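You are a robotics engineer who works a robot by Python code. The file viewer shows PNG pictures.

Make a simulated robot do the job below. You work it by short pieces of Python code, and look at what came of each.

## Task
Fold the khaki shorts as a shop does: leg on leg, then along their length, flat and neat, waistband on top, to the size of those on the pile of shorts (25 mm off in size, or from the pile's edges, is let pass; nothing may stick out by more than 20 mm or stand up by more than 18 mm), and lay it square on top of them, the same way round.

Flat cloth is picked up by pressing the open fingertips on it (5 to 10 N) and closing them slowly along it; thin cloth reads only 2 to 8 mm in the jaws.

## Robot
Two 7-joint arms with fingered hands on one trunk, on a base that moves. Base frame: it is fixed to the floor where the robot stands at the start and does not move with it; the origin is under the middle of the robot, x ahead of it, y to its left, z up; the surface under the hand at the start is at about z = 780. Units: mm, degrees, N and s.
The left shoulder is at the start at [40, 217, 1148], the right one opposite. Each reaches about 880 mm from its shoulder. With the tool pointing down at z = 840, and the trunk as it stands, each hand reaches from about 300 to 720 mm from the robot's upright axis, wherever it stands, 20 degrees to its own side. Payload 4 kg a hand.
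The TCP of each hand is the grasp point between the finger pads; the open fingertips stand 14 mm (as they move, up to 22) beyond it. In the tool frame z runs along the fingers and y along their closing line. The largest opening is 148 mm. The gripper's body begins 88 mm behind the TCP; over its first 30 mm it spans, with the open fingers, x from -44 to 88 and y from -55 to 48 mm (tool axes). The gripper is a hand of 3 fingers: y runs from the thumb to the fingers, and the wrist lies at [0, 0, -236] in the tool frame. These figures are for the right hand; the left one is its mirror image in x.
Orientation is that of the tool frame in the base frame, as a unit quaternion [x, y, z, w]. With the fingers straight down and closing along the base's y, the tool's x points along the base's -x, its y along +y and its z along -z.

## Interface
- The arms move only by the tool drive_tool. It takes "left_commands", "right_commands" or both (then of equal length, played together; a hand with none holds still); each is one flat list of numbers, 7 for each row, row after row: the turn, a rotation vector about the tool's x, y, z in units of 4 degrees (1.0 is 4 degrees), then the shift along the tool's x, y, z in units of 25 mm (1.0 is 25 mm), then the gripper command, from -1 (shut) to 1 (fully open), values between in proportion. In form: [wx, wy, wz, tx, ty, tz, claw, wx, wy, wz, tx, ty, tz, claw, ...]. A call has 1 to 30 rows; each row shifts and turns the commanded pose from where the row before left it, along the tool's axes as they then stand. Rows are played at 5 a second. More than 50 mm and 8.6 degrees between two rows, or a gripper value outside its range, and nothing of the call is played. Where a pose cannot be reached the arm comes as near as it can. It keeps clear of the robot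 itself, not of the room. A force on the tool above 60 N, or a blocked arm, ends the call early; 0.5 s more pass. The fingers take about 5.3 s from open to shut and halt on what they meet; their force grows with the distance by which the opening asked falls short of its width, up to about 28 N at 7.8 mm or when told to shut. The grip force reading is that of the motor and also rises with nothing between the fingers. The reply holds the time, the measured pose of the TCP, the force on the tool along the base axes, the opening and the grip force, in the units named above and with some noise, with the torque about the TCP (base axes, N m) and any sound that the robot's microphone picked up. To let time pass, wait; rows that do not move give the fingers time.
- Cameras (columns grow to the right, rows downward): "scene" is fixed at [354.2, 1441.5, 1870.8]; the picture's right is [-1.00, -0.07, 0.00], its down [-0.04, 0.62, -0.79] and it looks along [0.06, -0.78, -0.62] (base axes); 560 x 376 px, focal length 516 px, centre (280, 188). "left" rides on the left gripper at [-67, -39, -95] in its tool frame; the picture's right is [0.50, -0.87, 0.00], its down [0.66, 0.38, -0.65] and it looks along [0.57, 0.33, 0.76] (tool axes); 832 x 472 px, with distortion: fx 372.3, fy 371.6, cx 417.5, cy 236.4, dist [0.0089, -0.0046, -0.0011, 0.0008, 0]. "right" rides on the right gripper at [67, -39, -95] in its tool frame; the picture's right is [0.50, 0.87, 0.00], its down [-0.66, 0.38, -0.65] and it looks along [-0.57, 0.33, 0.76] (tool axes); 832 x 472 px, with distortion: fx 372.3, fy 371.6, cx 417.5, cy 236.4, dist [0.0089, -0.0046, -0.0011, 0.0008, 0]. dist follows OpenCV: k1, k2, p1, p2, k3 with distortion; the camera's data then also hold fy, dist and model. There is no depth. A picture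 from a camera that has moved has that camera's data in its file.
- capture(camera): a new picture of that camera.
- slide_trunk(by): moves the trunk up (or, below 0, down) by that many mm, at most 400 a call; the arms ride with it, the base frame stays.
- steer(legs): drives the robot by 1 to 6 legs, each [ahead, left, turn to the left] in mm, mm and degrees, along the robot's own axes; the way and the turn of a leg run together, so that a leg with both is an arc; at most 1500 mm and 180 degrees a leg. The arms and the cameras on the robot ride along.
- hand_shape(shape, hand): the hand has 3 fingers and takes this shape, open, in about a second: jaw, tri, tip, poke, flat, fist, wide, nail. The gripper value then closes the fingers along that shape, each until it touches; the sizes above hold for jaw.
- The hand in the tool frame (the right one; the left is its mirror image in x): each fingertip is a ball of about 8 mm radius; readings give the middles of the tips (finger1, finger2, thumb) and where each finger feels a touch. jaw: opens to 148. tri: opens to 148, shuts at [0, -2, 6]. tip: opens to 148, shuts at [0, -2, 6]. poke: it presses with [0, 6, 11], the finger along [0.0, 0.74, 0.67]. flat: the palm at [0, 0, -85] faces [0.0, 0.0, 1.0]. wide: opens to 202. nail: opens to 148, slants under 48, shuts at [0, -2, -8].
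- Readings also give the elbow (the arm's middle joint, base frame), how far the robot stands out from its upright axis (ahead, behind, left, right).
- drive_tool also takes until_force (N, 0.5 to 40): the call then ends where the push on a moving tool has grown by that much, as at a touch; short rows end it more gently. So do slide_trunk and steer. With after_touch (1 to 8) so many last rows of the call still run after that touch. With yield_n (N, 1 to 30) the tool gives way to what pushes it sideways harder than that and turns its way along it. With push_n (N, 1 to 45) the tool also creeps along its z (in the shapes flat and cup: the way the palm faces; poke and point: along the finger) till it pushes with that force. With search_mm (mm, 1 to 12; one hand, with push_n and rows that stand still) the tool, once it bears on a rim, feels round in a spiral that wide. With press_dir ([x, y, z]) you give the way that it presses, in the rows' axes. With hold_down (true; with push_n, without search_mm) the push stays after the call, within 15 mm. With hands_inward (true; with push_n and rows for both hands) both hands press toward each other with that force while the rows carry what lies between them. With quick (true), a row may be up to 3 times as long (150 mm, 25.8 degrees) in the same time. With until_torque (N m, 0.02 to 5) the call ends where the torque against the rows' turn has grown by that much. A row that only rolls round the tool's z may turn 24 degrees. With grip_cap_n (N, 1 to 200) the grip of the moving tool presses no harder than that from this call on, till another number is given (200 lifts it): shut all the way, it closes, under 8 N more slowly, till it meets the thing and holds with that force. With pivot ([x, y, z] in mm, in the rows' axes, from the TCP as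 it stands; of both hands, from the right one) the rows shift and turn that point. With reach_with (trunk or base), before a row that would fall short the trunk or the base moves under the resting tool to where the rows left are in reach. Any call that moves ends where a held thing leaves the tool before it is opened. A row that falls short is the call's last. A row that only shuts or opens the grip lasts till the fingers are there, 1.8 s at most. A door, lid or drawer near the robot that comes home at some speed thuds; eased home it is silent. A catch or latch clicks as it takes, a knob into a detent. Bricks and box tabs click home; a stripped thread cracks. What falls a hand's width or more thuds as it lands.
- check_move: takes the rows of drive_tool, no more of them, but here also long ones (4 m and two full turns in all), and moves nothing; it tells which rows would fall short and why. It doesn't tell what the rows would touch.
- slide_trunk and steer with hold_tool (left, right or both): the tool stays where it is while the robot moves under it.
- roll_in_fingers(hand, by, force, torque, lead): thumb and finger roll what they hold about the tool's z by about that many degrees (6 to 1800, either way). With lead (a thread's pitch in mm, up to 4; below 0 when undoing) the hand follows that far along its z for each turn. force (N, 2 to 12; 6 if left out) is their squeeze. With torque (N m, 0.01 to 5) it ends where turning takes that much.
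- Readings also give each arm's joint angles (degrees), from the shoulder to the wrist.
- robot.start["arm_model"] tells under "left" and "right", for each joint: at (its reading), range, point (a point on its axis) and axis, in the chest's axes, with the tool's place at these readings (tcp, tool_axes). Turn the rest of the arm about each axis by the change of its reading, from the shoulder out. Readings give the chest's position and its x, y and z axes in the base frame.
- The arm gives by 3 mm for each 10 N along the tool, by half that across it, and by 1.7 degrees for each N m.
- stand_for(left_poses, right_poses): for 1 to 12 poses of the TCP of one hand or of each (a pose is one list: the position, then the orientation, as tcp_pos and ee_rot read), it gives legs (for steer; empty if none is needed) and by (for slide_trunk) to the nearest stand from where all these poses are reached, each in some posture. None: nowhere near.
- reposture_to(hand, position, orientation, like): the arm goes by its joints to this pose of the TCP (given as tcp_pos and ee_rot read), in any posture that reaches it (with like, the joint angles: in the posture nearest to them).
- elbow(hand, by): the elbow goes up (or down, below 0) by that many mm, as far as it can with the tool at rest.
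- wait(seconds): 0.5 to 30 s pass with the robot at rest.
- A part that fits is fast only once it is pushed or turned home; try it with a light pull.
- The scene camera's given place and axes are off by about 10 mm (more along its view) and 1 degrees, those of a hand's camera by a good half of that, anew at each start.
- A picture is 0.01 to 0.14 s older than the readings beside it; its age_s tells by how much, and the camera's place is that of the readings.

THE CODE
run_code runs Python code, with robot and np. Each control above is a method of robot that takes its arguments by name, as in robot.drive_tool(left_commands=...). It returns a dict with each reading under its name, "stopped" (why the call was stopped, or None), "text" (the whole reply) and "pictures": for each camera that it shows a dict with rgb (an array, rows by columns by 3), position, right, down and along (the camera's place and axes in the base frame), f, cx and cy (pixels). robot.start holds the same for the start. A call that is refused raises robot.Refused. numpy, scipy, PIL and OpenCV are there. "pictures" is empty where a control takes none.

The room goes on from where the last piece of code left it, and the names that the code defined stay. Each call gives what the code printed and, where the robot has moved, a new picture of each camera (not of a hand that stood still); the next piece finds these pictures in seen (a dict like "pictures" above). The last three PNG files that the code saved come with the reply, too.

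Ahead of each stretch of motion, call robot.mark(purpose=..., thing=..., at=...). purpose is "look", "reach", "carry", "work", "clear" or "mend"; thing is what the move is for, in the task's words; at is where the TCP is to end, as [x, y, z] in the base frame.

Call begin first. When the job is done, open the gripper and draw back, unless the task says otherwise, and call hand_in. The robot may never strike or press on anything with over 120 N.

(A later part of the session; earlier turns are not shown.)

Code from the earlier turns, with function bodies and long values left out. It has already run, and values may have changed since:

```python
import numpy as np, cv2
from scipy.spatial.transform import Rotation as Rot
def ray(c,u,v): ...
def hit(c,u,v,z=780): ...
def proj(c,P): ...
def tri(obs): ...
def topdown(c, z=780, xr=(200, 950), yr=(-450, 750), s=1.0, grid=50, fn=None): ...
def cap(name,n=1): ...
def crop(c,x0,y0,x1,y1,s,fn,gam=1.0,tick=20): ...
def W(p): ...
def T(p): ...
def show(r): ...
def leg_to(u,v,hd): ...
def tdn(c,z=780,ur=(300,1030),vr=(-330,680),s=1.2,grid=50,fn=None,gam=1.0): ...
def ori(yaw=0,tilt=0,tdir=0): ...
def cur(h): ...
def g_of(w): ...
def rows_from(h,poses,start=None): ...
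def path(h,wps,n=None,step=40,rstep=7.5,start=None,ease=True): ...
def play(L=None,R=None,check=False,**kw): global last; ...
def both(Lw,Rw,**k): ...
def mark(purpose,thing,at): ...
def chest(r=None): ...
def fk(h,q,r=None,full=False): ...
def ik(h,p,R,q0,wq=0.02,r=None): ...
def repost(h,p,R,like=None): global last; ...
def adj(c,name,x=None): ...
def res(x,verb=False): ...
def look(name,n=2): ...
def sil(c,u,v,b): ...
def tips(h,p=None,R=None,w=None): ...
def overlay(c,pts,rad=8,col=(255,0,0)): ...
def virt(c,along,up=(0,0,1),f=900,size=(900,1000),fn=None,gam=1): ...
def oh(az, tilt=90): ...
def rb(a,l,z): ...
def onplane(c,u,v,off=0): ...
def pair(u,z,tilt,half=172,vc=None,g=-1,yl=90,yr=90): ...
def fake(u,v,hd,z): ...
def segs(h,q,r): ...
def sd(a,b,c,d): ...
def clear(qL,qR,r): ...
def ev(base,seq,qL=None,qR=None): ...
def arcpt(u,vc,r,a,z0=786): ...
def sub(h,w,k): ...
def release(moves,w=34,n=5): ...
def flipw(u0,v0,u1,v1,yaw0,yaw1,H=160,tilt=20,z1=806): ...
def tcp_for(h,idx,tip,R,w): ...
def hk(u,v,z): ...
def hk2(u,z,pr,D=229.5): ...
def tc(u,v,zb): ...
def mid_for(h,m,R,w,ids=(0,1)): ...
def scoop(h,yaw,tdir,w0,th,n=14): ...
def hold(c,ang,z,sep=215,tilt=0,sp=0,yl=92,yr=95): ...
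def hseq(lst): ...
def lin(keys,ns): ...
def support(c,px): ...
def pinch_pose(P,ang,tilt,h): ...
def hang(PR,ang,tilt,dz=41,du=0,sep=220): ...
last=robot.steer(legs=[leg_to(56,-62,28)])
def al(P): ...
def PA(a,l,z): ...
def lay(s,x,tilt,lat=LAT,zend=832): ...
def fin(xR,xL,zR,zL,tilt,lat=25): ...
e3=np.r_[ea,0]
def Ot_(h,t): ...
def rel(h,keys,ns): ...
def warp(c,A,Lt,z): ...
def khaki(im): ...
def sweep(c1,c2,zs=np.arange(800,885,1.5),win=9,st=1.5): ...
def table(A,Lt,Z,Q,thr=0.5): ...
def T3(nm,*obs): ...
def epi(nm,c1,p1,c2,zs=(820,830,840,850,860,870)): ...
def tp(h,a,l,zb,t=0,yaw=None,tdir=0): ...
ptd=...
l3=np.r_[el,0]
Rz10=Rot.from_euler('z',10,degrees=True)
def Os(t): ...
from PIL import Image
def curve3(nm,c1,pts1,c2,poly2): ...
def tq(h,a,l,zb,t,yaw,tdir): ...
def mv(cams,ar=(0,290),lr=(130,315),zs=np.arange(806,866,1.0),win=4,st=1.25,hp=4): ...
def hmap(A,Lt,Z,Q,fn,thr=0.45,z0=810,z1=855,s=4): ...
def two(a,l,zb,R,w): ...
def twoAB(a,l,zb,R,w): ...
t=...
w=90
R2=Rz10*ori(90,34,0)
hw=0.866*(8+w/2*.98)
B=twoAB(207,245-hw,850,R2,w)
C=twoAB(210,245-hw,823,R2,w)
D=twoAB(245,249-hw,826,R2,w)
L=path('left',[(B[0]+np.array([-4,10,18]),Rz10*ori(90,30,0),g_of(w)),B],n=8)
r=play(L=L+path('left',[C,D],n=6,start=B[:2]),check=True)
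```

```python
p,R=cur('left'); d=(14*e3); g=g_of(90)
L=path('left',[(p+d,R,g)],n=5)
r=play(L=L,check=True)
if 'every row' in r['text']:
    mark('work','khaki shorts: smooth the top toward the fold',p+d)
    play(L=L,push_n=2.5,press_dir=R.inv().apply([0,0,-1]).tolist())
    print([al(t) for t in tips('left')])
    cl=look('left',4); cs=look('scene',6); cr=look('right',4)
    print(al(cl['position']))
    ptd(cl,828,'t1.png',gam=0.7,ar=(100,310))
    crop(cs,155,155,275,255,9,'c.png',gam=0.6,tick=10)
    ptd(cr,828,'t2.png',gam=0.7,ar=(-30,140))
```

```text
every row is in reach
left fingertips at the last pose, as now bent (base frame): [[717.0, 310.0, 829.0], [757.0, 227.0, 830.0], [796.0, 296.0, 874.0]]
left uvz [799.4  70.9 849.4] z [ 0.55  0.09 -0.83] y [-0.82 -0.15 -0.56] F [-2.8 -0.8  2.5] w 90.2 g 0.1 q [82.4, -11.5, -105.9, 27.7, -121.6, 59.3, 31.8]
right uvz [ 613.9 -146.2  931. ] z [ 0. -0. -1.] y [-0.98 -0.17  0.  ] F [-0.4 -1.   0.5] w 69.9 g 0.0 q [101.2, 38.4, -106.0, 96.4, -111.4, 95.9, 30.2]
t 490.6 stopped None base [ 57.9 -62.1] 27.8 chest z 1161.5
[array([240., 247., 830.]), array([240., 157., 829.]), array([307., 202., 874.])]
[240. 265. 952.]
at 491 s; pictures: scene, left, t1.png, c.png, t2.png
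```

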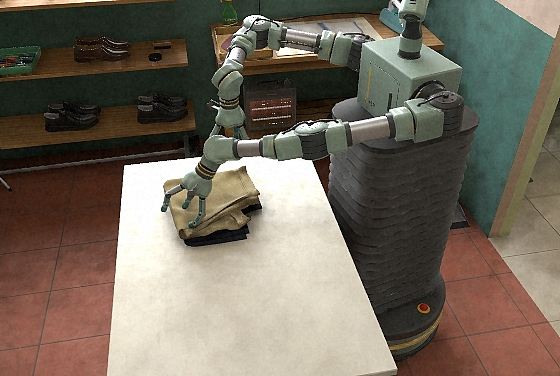

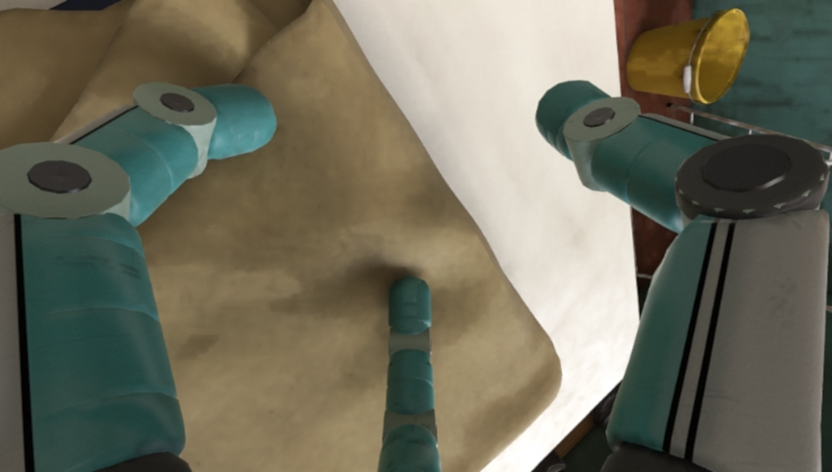

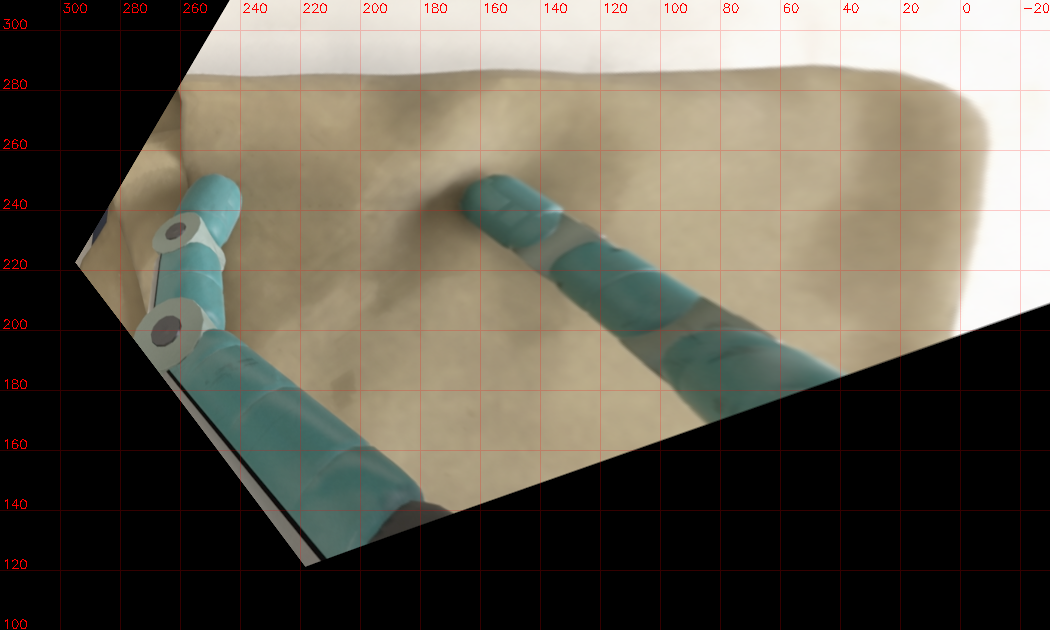

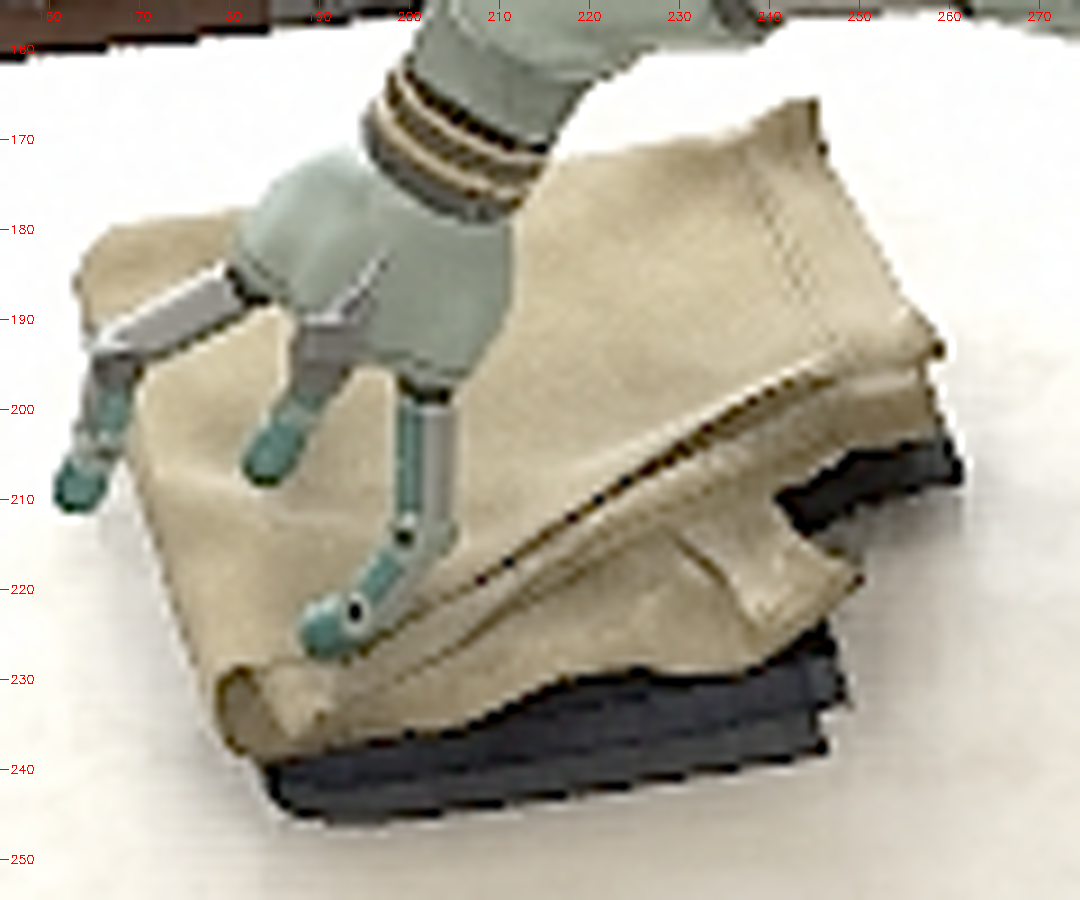

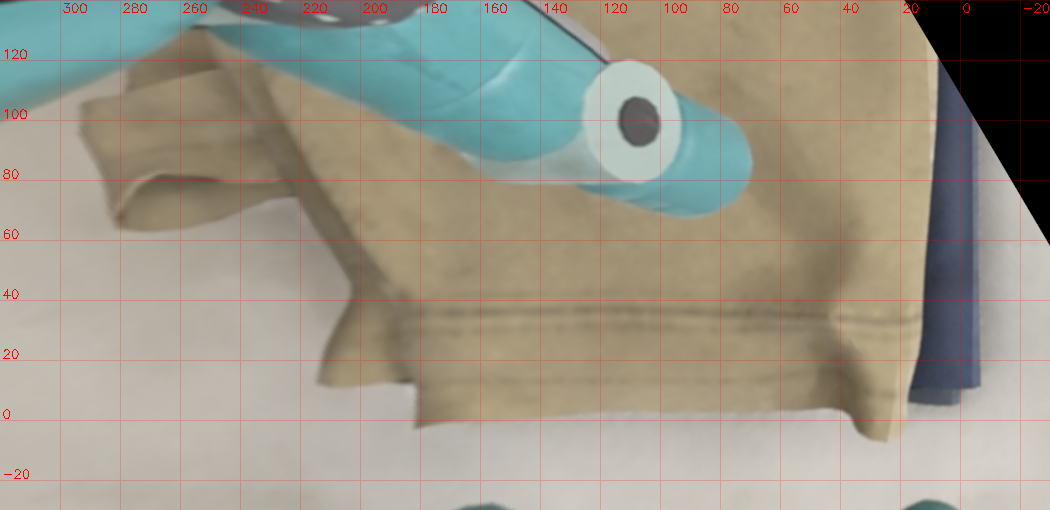

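```python
p,R=cur('left')
tgt=PA(215,262,928)
L=path('left',[(p+np.array([-3,0,28]),R,g_of(90)),(tgt,Ot_('left',21),g_of(100))],n=8)
r=play(L=L,check=True)
if 'every row' in r['text']:
    mark('clear','khaki shorts',tgt)
    play(L=L)
    cl=look('left',5); cs=look('scene',8); cr=look('right',5); print(al(cl['position']))
    crop(cs,155,155,275,255,9,'c.png',gam=0.6,tick=10)
    ptd(cl,828,'t1.png',gam=0.7); ptd(cr,828,'t2.png',gam=0.7)
    table(*sweep(cl,cr,win=6))
```

```text
every row is in reach
left fingertips at the last pose, as now bent (base frame): [[649.0, 345.0, 914.0], [685.0, 261.0, 913.0], [735.0, 331.0, 942.0]]
left uvz [745.1 122.8 927.9] z [ 0.35  0.07 -0.93] y [-0.93 -0.12 -0.36] F [ 0.4 -0.3  0.1] w 99.6 g 0.1 q [94.9, 1.8, -106.0, 48.3, -113.3, 78.3, 21.6]
right uvz [ 614.2 -146.1  930.7] z [ 0. -0. -1.] y [-0.98 -0.17  0.  ] F [-0.1 -0.6  0.1] w 69.9 g 0.0 q [101.3, 38.5, -106.0, 96.5, -111.4, 95.9, 30.2]
t 493.1 stopped None base [ 57.9 -62.1] 27.8 chest z 1161.5
[ 221.  323. 1033.]
a\l  280  260  240  220  200  180  160  140  120  100   80   60   40   20    0
 280    .    .    .    .    .    .    .    .    .    .    .    .    .    .    .
 260    .    .    .    .    .    .    .    .    .    .    .    .    .    .    .
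 240  830  830  804    .    .    .    .    .    .    .    .    .    .    .    .
 220  828  830  849  833  833    .  828  828  830  828  830    .    .    .    .
 200    .    .    .    .    .  828  830  830  830  830  830    .    .    .    .
 180    .    .    .    .    .    .  828    .  830    .  830  830    .    .    .
 160    .    .    .    .    .    .    .    .    .    .    .  830  831    .    .
 140    .    .    .    .    .    .    .    .    .    .    .    .  830    .    .
 120    .  830    .    .    .    .    .    .    .    .    .    .    .  830    .
 100    .    .    .  830  843    .  878    .    .    .    .    .    .    .    .
  80    .  821  822  827  842  839  828  852    .    .    .  825    .    .    .
  60    .    .  818    .  839  839  830  827  824  825  824  825  828    .    .
  40    .    .    .  812    .    .  833  830  827  825  825  827  831    .    .
  20    .    .    .    .  831  831  834  834  827  825  827  827    .  830    .
   0    .    .    .    .    .    .    .    .  807  815  815    .    .    .    .
at 493 s; pictures: scene, left, c.png, t1.png, t2.png
```

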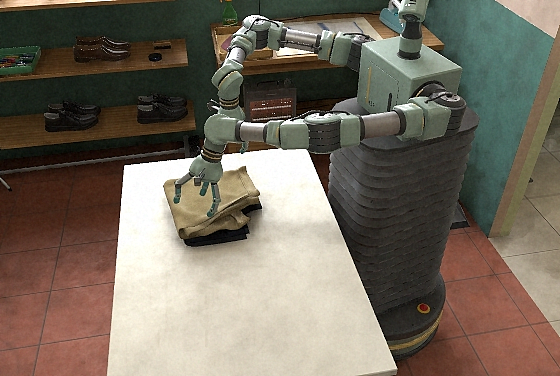

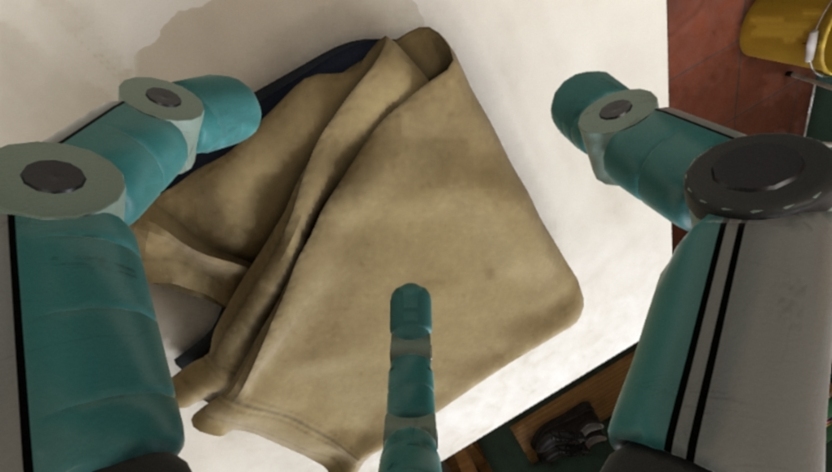

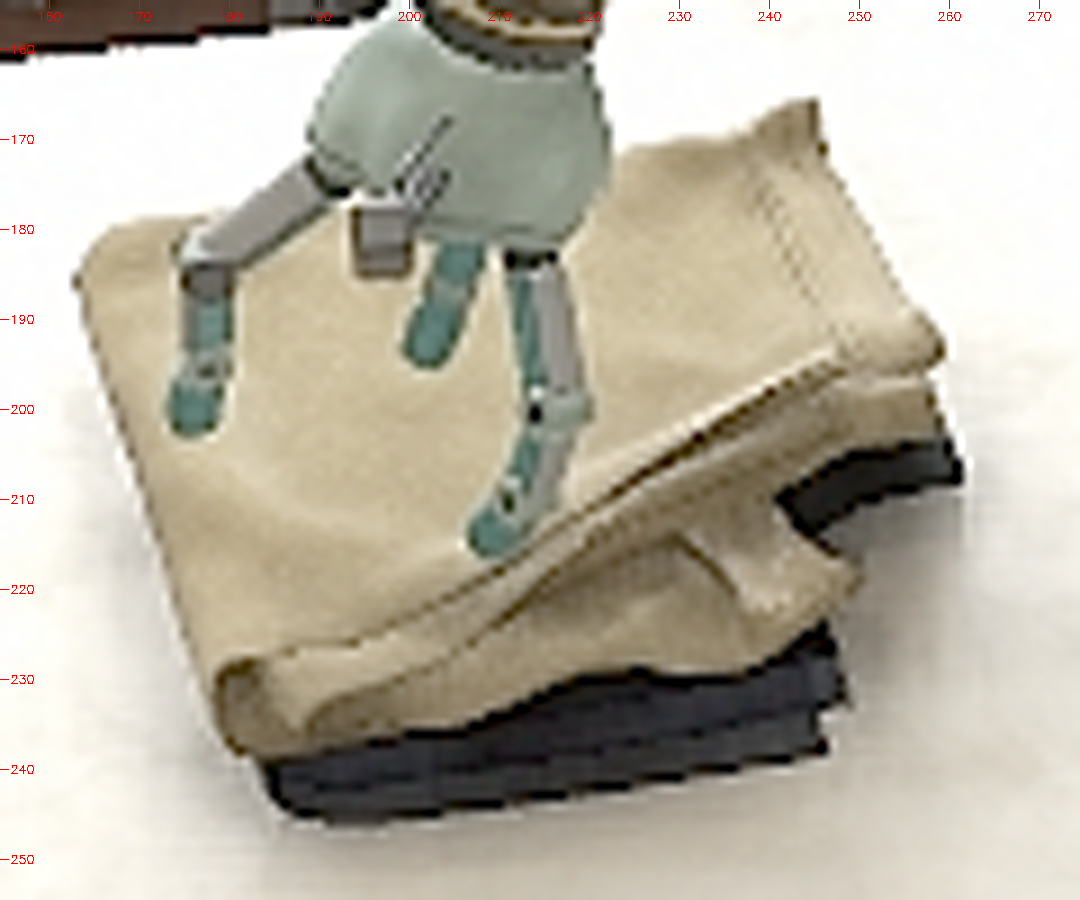

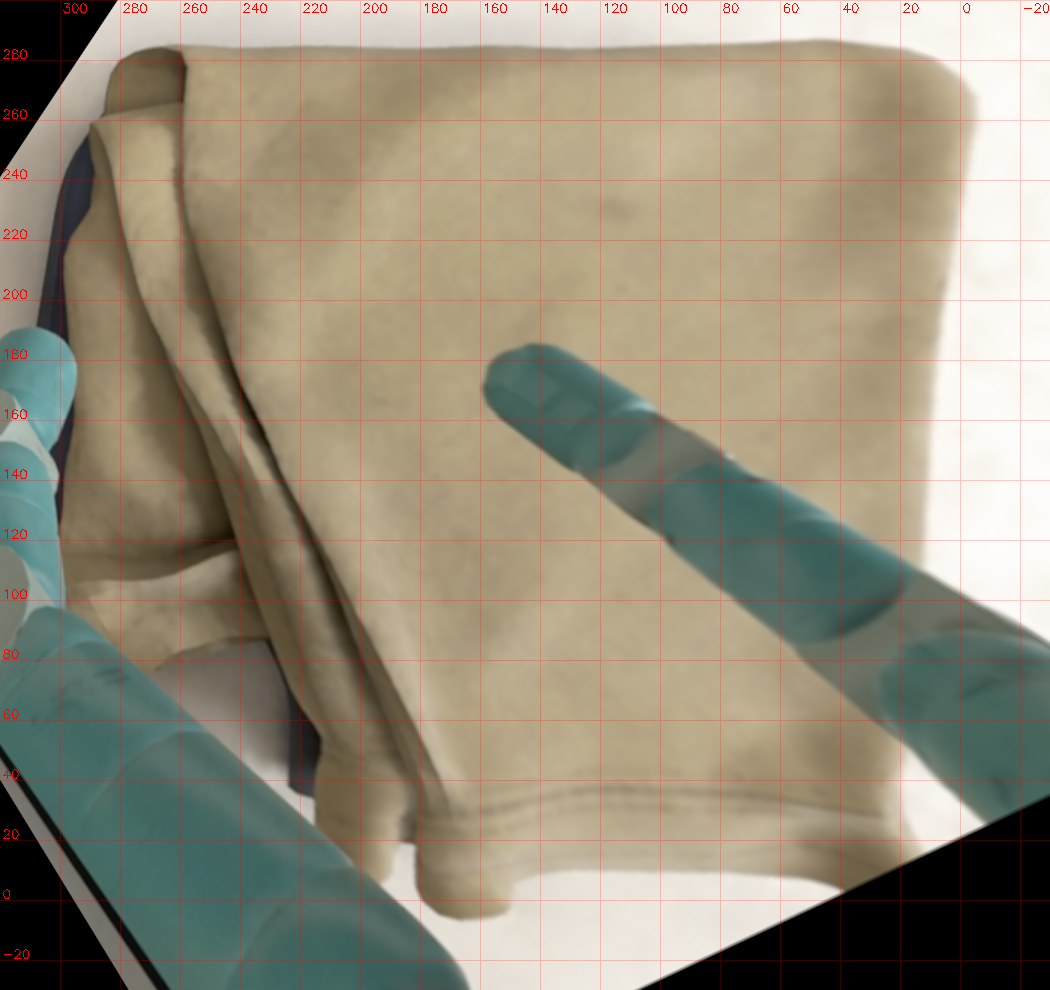

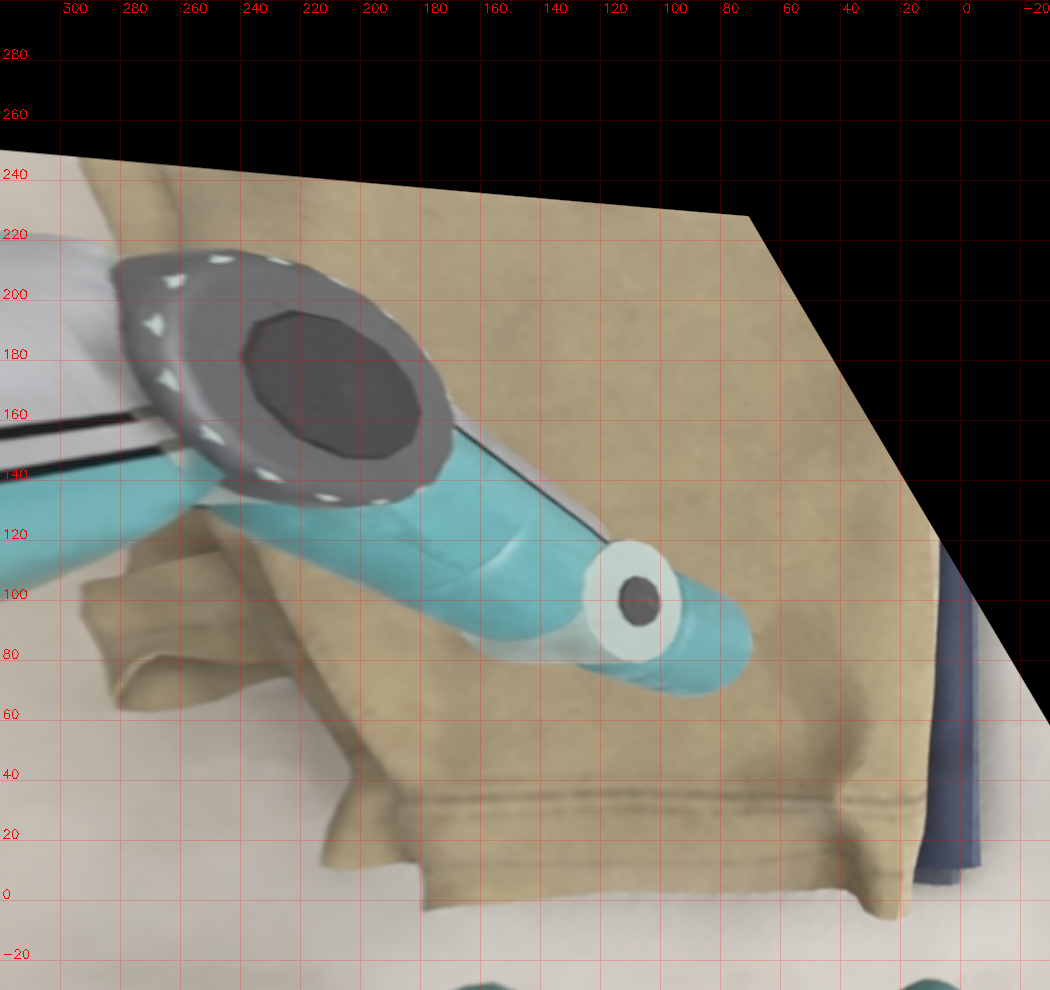

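```python
crop(cr,0,200,420,360,3.4,'r.png',gam=0.7,tick=20)
crop(cl,160,20,480,450,2.6,'l.png',gam=0.7,tick=20)
hmap(*mv([cl,cr],ar=(-15,290),lr=(-10,315),win=4),'h.png',s=4)
```

```text
at 493 s; pictures: r.png, l.png, h.png
```

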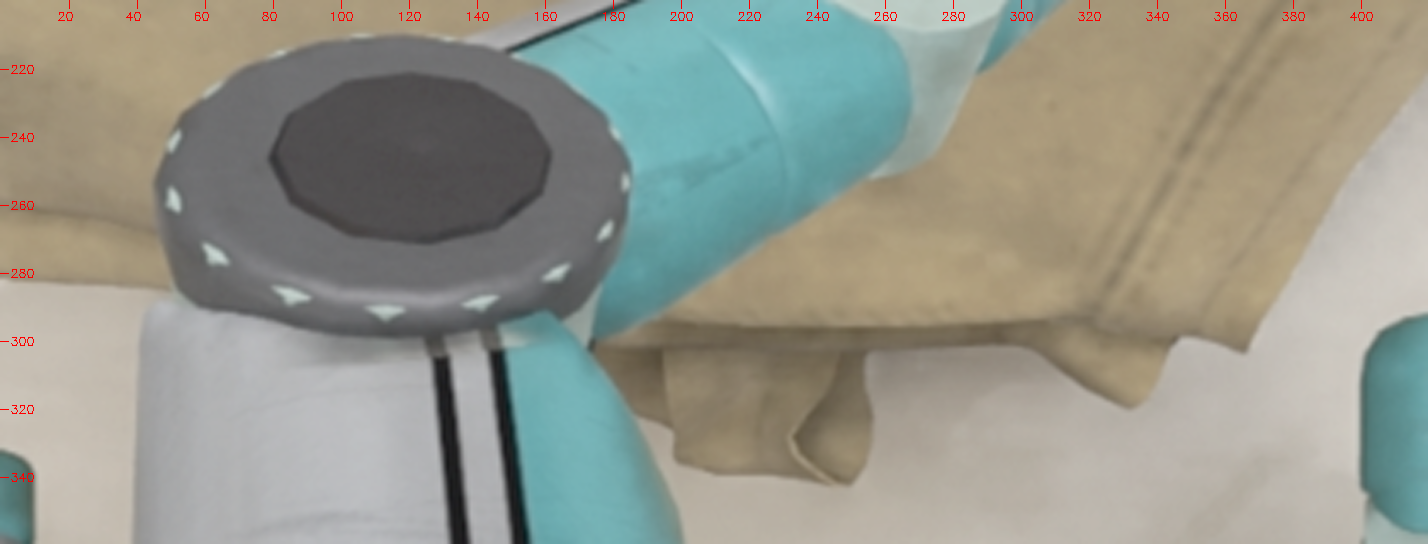

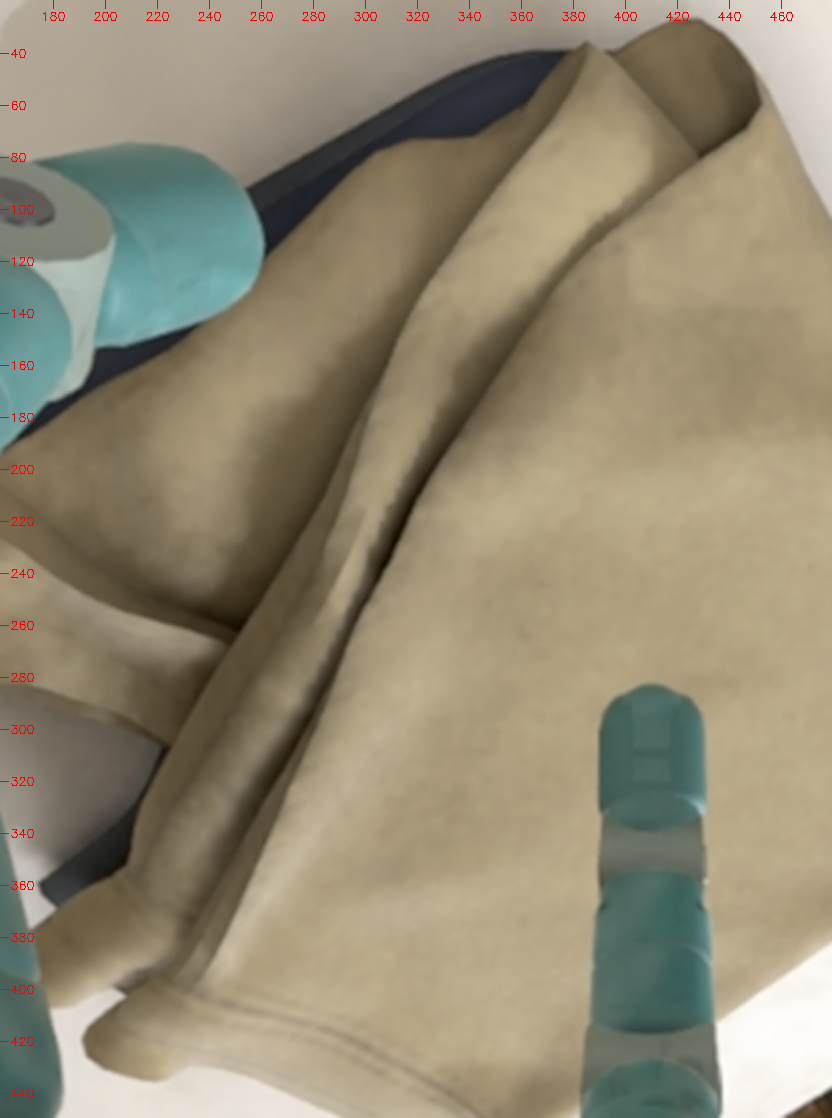

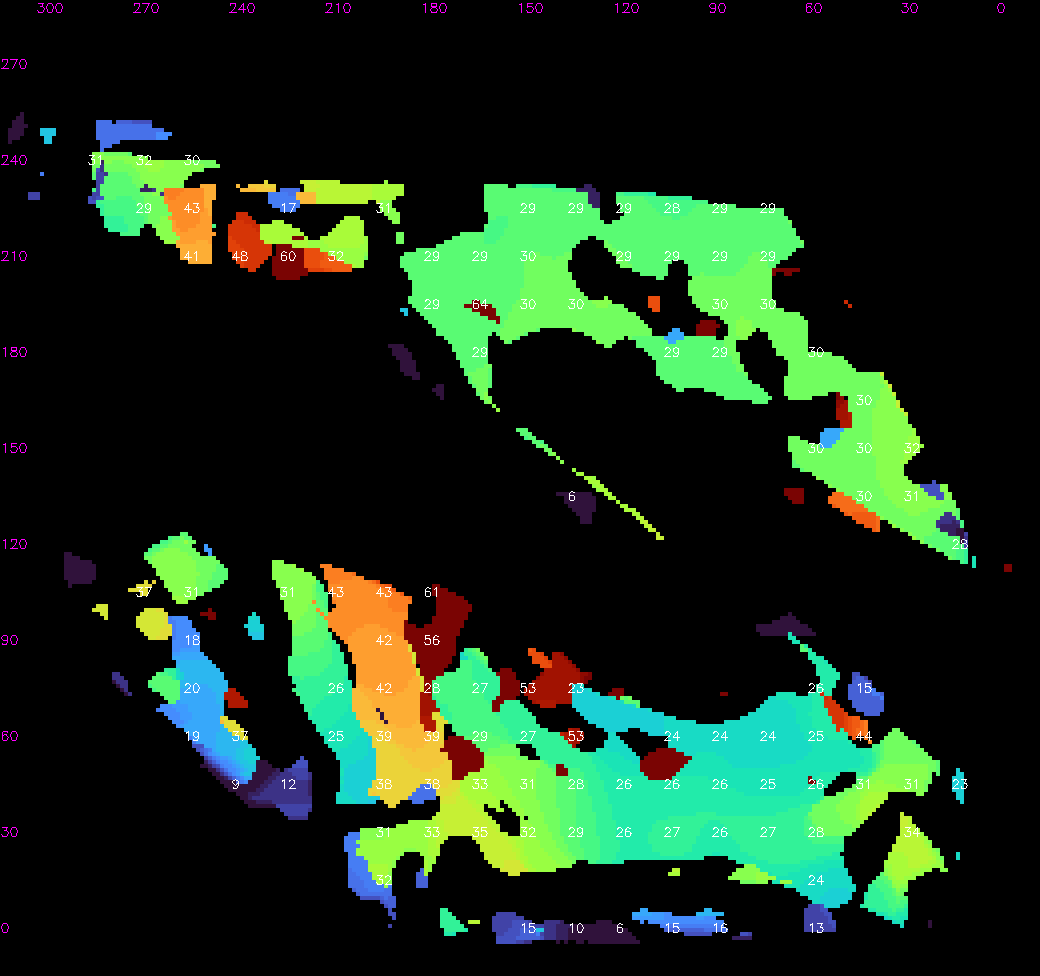

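```python
crest=[(238,392),(256,355),(273,318),(286,290),(301,252),(320,212),(345,171),(380,120),(430,80),(448,68)]
curve3('ridge',cr,[(188,294),(205,294.5),(220,295),(260,295),(290,294),(310,292),(45,268),(20,263),(2,262)],cl,crest)
under=[(222,372),(245,325),(270,282),(292,238),(300,190),(325,130),(385,37)]
curve3('under',cr,[(180,302),(220,302),(260,302),(45,285),(2,282)],cl,under)
```

```text
ridge (188, 294) [120. 217. 843.] [0. 0.]
ridge (205, 294.5) [109. 212. 842.] [0.2 0.2]
ridge (220, 295) [ 99. 207. 842.] [0.2 0.2]
ridge (260, 295) [ 74. 195. 841.] [0.2 0.2]
ridge (290, 294) [ 55. 185. 839.] [0.2 0.2]
ridge (310, 292) [ 43. 179. 836.] [0.6 0.6]
ridge (45, 268) [216. 255. 831.] [0.2 0.2]
ridge (20, 263) [231. 260. 830.] [0. 0.]
ridge (2, 262) [240. 261. 833.] [0.2 0.2]
under (180, 302) [124. 231. 842.] [0.1 0.1]
under (220, 302) [ 98. 220. 839.] [0. 0.]
under (260, 302) [ 72. 208. 837.] [0.1 0.1]
under (45, 285) [217. 278. 831.] [0. 0.]
under (2, 282) [242. 286. 833.] [0.1 0.1]
at 493 s; pictures: none, as the robot has not moved
```

```python
cltop=cl; crw=cr
for pos,t,td in [(PA(205,-45,895),28,60),(PA(195,-45,895),30,55),(PA(180,-45,895),30,50)]:
    Rr=path('right',[(pos,Rz10*ori(62,t,td),g_of(125))],n=11)
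    r=play(R=Rr,check=True)
    if 'every row' in r['text']: break
print(min(min(x[2] for x in tips('right',p,R,125)) for p,R,g in Rr))
if 'every row' in r['text']:
    mark('reach','khaki shorts: far right corner',pos)
    play(R=Rr)
    cr=look('right',5); cs=look('scene',6); print(al(cr['position']))
    im=Image.fromarray((255*(np.clip(cr['rgb'],0,255)/255.)**0.6).astype(np.uint8)).crop((130,0,700,320)).rotate(180).resize((1482,832),Image.BICUBIC); im.save('r.png')
    ptd(cr,820,'t2.png',gam=0.6)
    table(*sweep(cltop,cr,win=6))
```

```text
every row is in reach
right fingertips at the last pose, as now bent (base frame): [[787.0, 0.0, 872.0], [789.0, 65.0, 907.0], [852.0, 29.0, 890.0]]
860.997713890053
left uvz [745.3 122.9 928.1] z [ 0.35  0.07 -0.93] y [-0.93 -0.12 -0.36] F [-0.1 -0.2  0.5] w 99.6 g 0.1 q [95.0, 1.9, -106.0, 48.4, -113.3, 78.4, 21.7]
right uvz [ 788.8 -181.4  894.7] z [ 0.16  0.44 -0.88] y [-0.95  0.31 -0.02] F [-1.5 -0.3  0.6] w 126.4 g 0.0 q [84.0, 38.1, -88.4, 52.9, -94.2, 77.0, 18.8]
t 496.5 stopped None base [ 57.9 -62.1] 27.8 chest z 1161.5
[ 195. -156.  947.]
a\l  280  260  240  220  200  180  160  140  120  100   80   60   40   20    0
 280    .    .    .    .  827    .    .    .    .    .    .    .  822    .    .
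 260    .    .    .    .    .  857  813    .    .  851    .  833  834  837    .
 240    .    .    .    .    .    .    .    .    .  830    .  831  834  836    .
 220    .    .    .    .    .    .    .    .    .    .  828  830  831  834    .
 200    .    .    .    .  828    .    .    .    .  828  828    .  830  830    .
 180    .    .    .  830  830    .    .    .    .  828  828  828  830  831    .
 160    .    .    .    .  827    .    .    .    .  870    .  828  830    .    .
 140    .  831    .    .    .    .    .    .    .    .    .    .  830  830    .
 120    .    .    .    .    .    .  860  854    .    .    .    .    .  824  869
 100  830    .    .    .    .  827  827    .    .    .    .    .    .    .    .
  80    .    .    .    .    .    .    .    .    .    .    .  824    .    .    .
  60    .    .    .    .    .  836    .    .    .    .  824  825    .    .    .
  40    .    .    .    .    .    .    .  824  825  828  825    .    .    .    .
  20    .    .    .    .    .    .  834  828  831  806    .    .    .    .    .
   0    .    .    .    .    .    .    .  818    .    .    .    .    .    .    .
at 496 s; pictures: scene, right, r.png, t2.png
```

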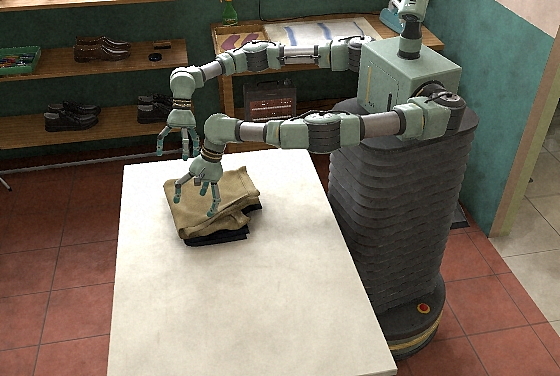

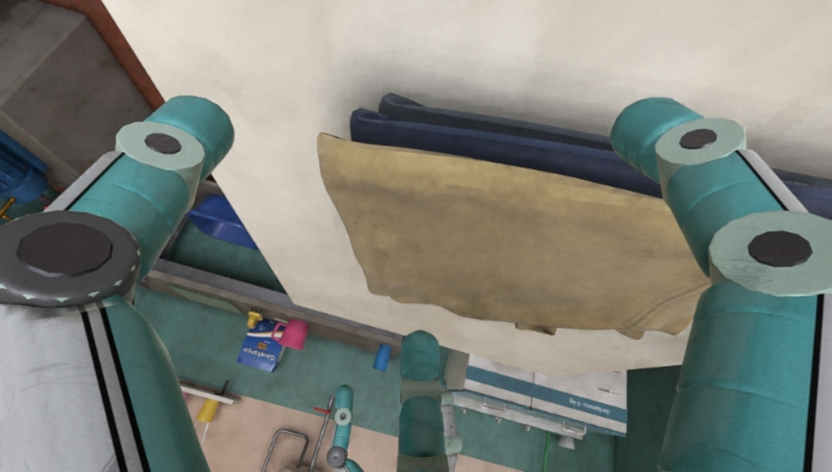

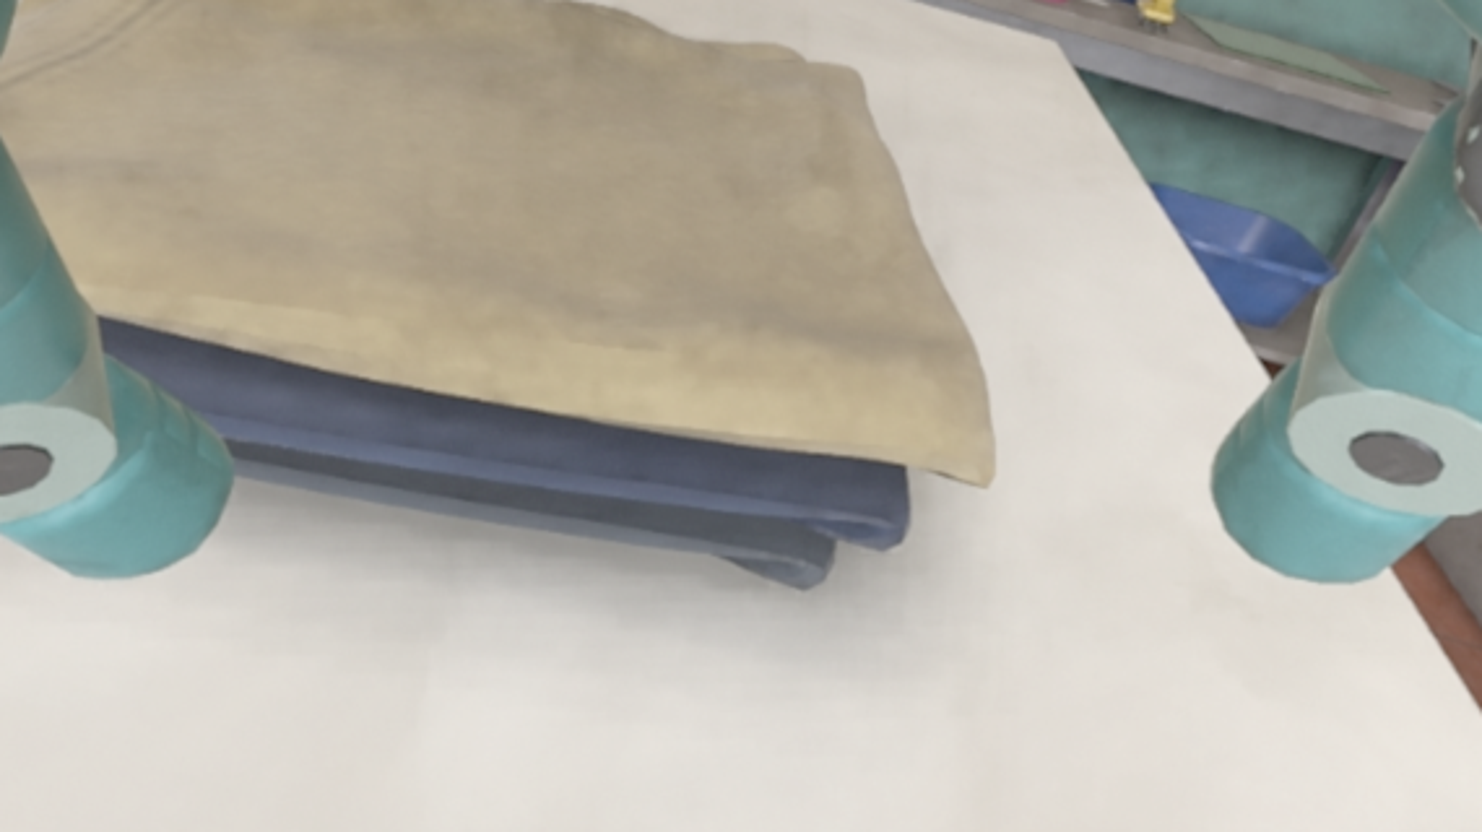

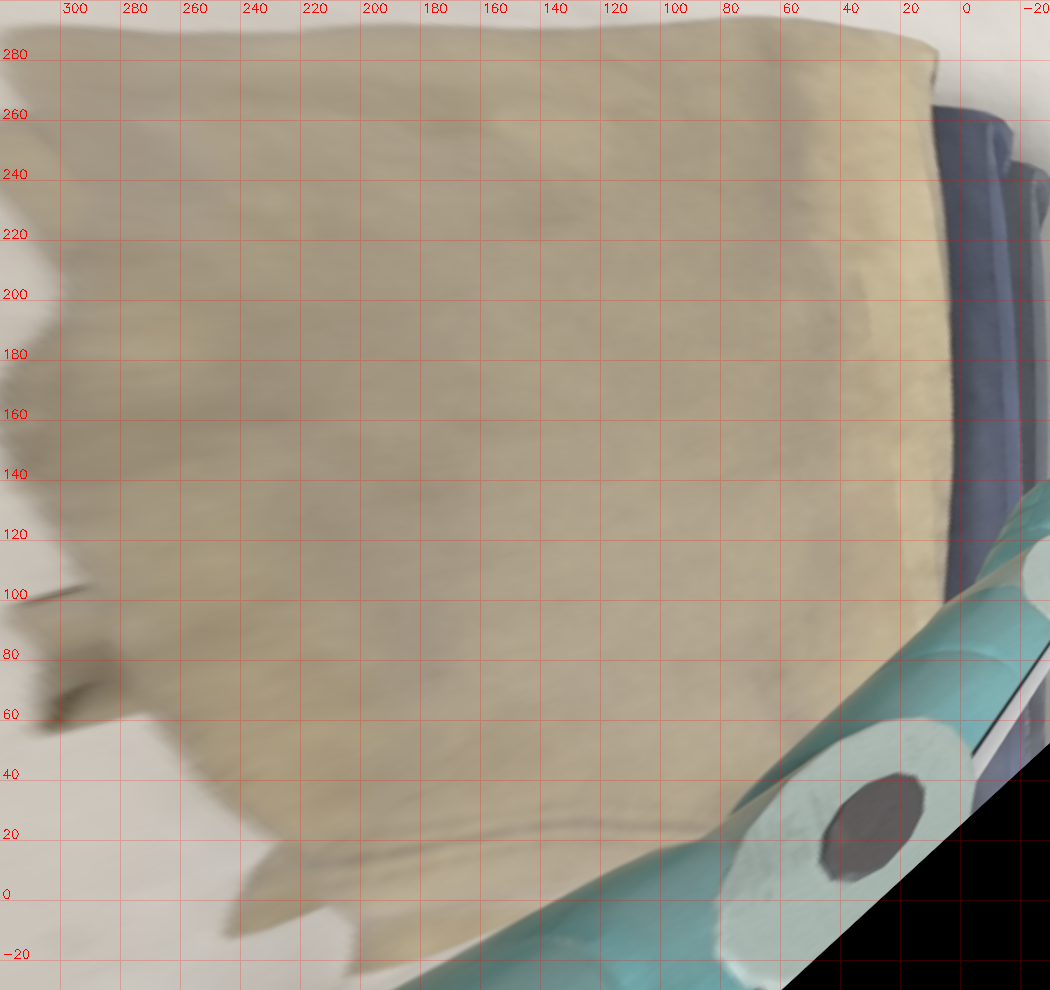

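```python
for z in (800,808): print('blue end',al(hit(cr,350,118,z)),'gray end',al(hit(cr,379,105,z-16)))
def fence(a,l,zc,t,w=148):
    R=Rz10*ori(90,t,0); return (mid_for('right',PA(a,l,zc),R,w,ids=(0,1)),R,g_of(w))
RW=Rot.from_euler('z',15,degrees=True)
print(last['right_tcp_pos'] if 'right_tcp_pos' in last else list(last.keys()))
print(W(cur('right')[0]),(RW*cur('right')[1]).as_quat())
for t in (8,14,20):
    ps=[list(W(x[0]))+list((RW*x[1]).as_quat()) for x in (fence(306,126,865,t),fence(304,126,820,t),fence(278,126,820,t))]
    r=robot.stand_for(right_poses=ps); print(t,r['text'])
```

```text
blue end [273.  15. 800.] gray end [260.  17. 784.]
blue end [269.   5. 808.] gray end [257.   8. 792.]
[808.9, 28.9, 894.7]
[808.9  28.9 894.7] [-0.66973551  0.70272248  0.15893723  0.17992894]
8 legs: [[75.0, 75.0, 0.0], [0.0, 0.0, 60.0]]
by: -200.0
14 legs: [[75.0, 75.0, 0.0], [0.0, 0.0, 60.0]]
by: -200.0
20 legs: [[75.0, 75.0, 0.0], [0.0, 0.0, 60.0]]
by: -200.0
at 496 s; pictures: scene
```

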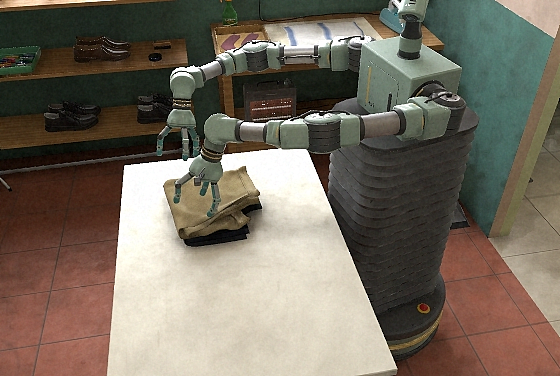

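```python
b=T(list(last['robot x, y, heading'][:2])+[0]); print(b, last['robot x, y, heading'])
print([ (k,last[k]) for k in last if 'out' in k or 'stand' in k])
def hyp(x,th,sh=np.zeros(3)):
    Q=Rot.from_euler('z',-th,degrees=True); return (b+Q.apply(x[0]-b-sh),Q*x[1],x[2])
p0,R0_=cur('right')
for th in (30,40,50):
  for t in (12,18,24):
    seq=[(p0,R0_,g_of(125)),fence(270,90,880,t),fence(306,126,865,t),fence(304,126,820,t),fence(278,126,820,t)]
    r=robot.check_move(right_commands=rows_from('right',[hyp(x,th) for x in seq]))
    print(th,t,r['text'].split('\n')[0][:170])
```

```text
[ 57.89980246 -62.10163343   0.        ] [72.0, -45.0, 27.8]
[("right joints allow a turn about the tool's z of", [150.0, -190.0]), ('stands out', [780.0, 280.0, 280.0, 480.0])]
30 12 every row is in reach
30 18 every row is in reach
30 24 every row is in reach
40 12 every row is in reach
40 18 every row is in reach
40 24 every row is in reach
50 12 every row is in reach
50 18 every row is in reach
50 24 every row is in reach
at 496 s; pictures: scene
```

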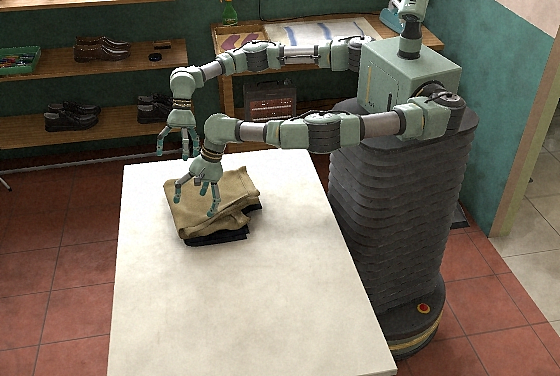

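```python
for th in (10,15,20,25):
  for t in (8,12,16):
    seq=[(p0,R0_,g_of(125)),fence(270,90,880,t),fence(306,126,865,t),fence(304,126,820,t),fence(278,126,820,t)]
    r=robot.check_move(right_commands=rows_from('right',[hyp(x,th) for x in seq]))
    print(th,t,r['text'].split('\n')[0][:150])
cs=look('scene',6)
s=3; im=np.array(Image.fromarray((255*(np.clip(cs['rgb'],0,255)/255.)**0.6).astype(np.uint8)).resize((560*s,376*s),Image.BICUBIC))
for z,rad,col in [(780,236,(255,0,0)),(780,263,(255,255,0)),(1000,236,(0,255,255))]:
    P=np.array([b+[rad*np.cos(x),rad*np.sin(x),z] for x in np.linspace(0,2*np.pi,90)]); q=((proj(cs,P)+0.5)*s).astype(np.int32); cv2.polylines(im,[q],True,col,1)
q=((proj(cs,np.array([[321,-400,780],[321,400,780.]]))+0.5)*s).astype(np.int32); cv2.polylines(im,[q],False,(0,255,0),1)
Image.fromarray(im[:, 700:1600]).save('s.png')
```

```text
10 8 right hand would fall short: row 2, 3, 4, 5 (row 2: the arm is stretched; short by 56.0 mm and 13.0 degrees; no clear posture reaches the last pose fr
10 12 right hand would fall short: row 2, 3, 4, 5 (row 2: the arm is stretched; short by 37.0 mm and 9.0 degrees; no clear posture reaches the last pose fro
10 16 right hand would fall short: row 2, 3, 4, 5 (row 2: the arm is stretched; short by 13.0 mm and 3.0 degrees; no clear posture reaches the last pose fro
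15 8 right hand would fall short: row 2, 3, 4, 5 (row 2: the arm is stretched; short by 30.0 mm and 7.0 degrees; no clear posture reaches the last pose fro
15 12 right hand would fall short: row 2, 3, 4, 5 (row 2: the arm is stretched; short by 10.0 mm and 2.0 degrees; no clear posture reaches the last pose fro
15 16 right hand would fall short: row 3, 4, 5 (row 3: the arm is stretched; short by 40.0 mm and 0.0 degrees; no clear posture reaches the last pose from h
20 8 right hand would fall short: row 2, 3, 4, 5 (row 2: the arm is stretched; short by 9.0 mm and 2.0 degrees; no clear posture reaches the last pose from
20 12 right hand would fall short: row 3, 4, 5 (row 3: the arm is stretched; short by 39.0 mm and 0.0 degrees; the last pose is in reach with the trunk move
20 16 right hand would fall short: row 3, 4 (row 3: the arm is stretched; short by 18.0 mm and 0.0 degrees; another posture of the arm reaches the last pose
25 8 right hand would fall short: row 3, 4, 5 (row 3: the arm is stretched; short by 40.0 mm and 0.0 degrees; the last pose is in reach with the trunk move
25 12 right hand would fall short: row 3, 4 (row 3: the arm is stretched; short by 18.0 mm and 0.0 degrees; another posture of the arm reaches the last pose
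25 16 every row is in reach
at 496 s; pictures: scene, s.png
```

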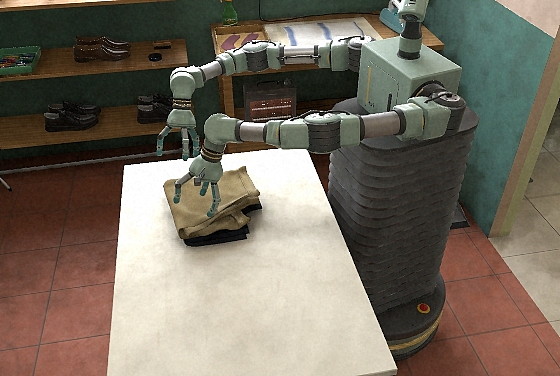

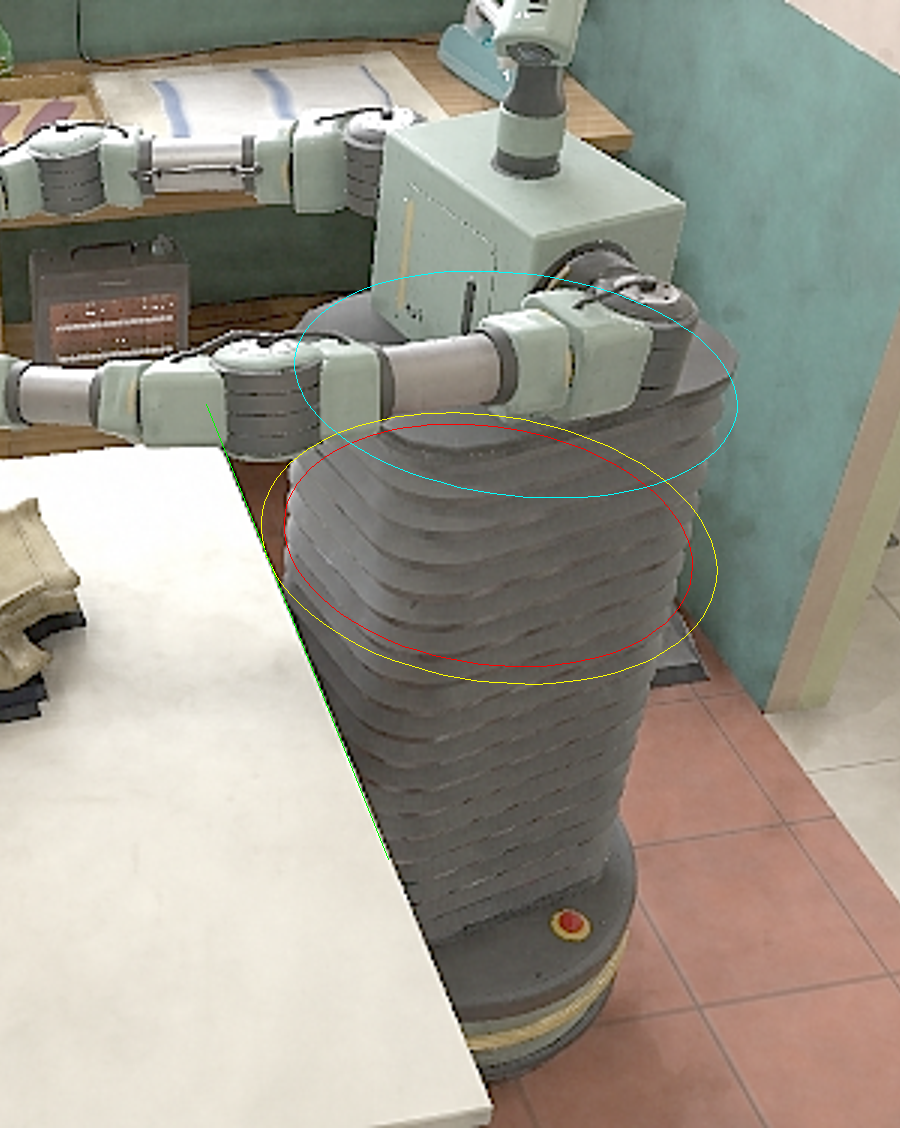

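```python
ok=None
for th,dv in [(28,50),(32,40),(35,40),(40,30)]:
    sh=np.array([-11,dv,0.]); t=11
    seq=[(p0,R0_,g_of(125)),fence(270,90,880,t),fence(310,126,865,t),fence(309,126,820,t),fence(278,126,820,t)]
    r=robot.check_move(right_commands=rows_from('right',[hyp(x,th,sh) for x in seq]))
    print(th,dv,r['text'].split('\n')[0][:150])
    if 'every row' in r['text']: ok=(th,dv); break
if ok:
    leg=leg_to(b[0]-11,b[1]+dv,27.8+th); print(leg)
    mark('reach','khaki shorts: far edge, to square it on the pile',p0)
    last=robot.steer(legs=[leg],hold_tool='right'); show(last)
    cs=look('scene',8); cr=look('right',4)
    crop(cs,155,155,275,255,9,'c.png',gam=0.6,tick=10)
    ptd(cr,820,'t2.png',gam=0.6)
```

```text
28 50 right hand would fall short: row 3, 4 (row 3: the arm is stretched; short by 13.0 mm and 0.0 degrees; another posture of the arm reaches the last pose
32 40 right hand would fall short: row 4 (row 4: the arm is stretched; short by 22.0 mm and 0.0 degrees; another posture of the arm reaches the last pose; w
35 40 every row is in reach
[10.85169271634091, 40.71573518980995, 35.0]
left uvz [507.8 521.4 928. ] z [ 0.25  0.26 -0.93] y [-0.69 -0.63 -0.36] F [ 0.  -0.2  0.3] w 99.6 g 0.1 q [94.8, 1.9, -105.9, 48.0, -113.2, 78.3, 21.3]
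right uvz [ 788.1 -184.7  894.7] z [ 0.16  0.44 -0.88] y [-0.95  0.31 -0.01] F [-1.8 -1.1 -0.5] w 126.4 g 0.1 q [71.0, 97.4, -85.8, 78.5, -80.5, 66.0, 19.3]
t 502.0 stopped None base [ 47.3 -20.4] 62.8 chest z 1161.5
at 502 s; pictures: scene, right, left, c.png, t2.png
```

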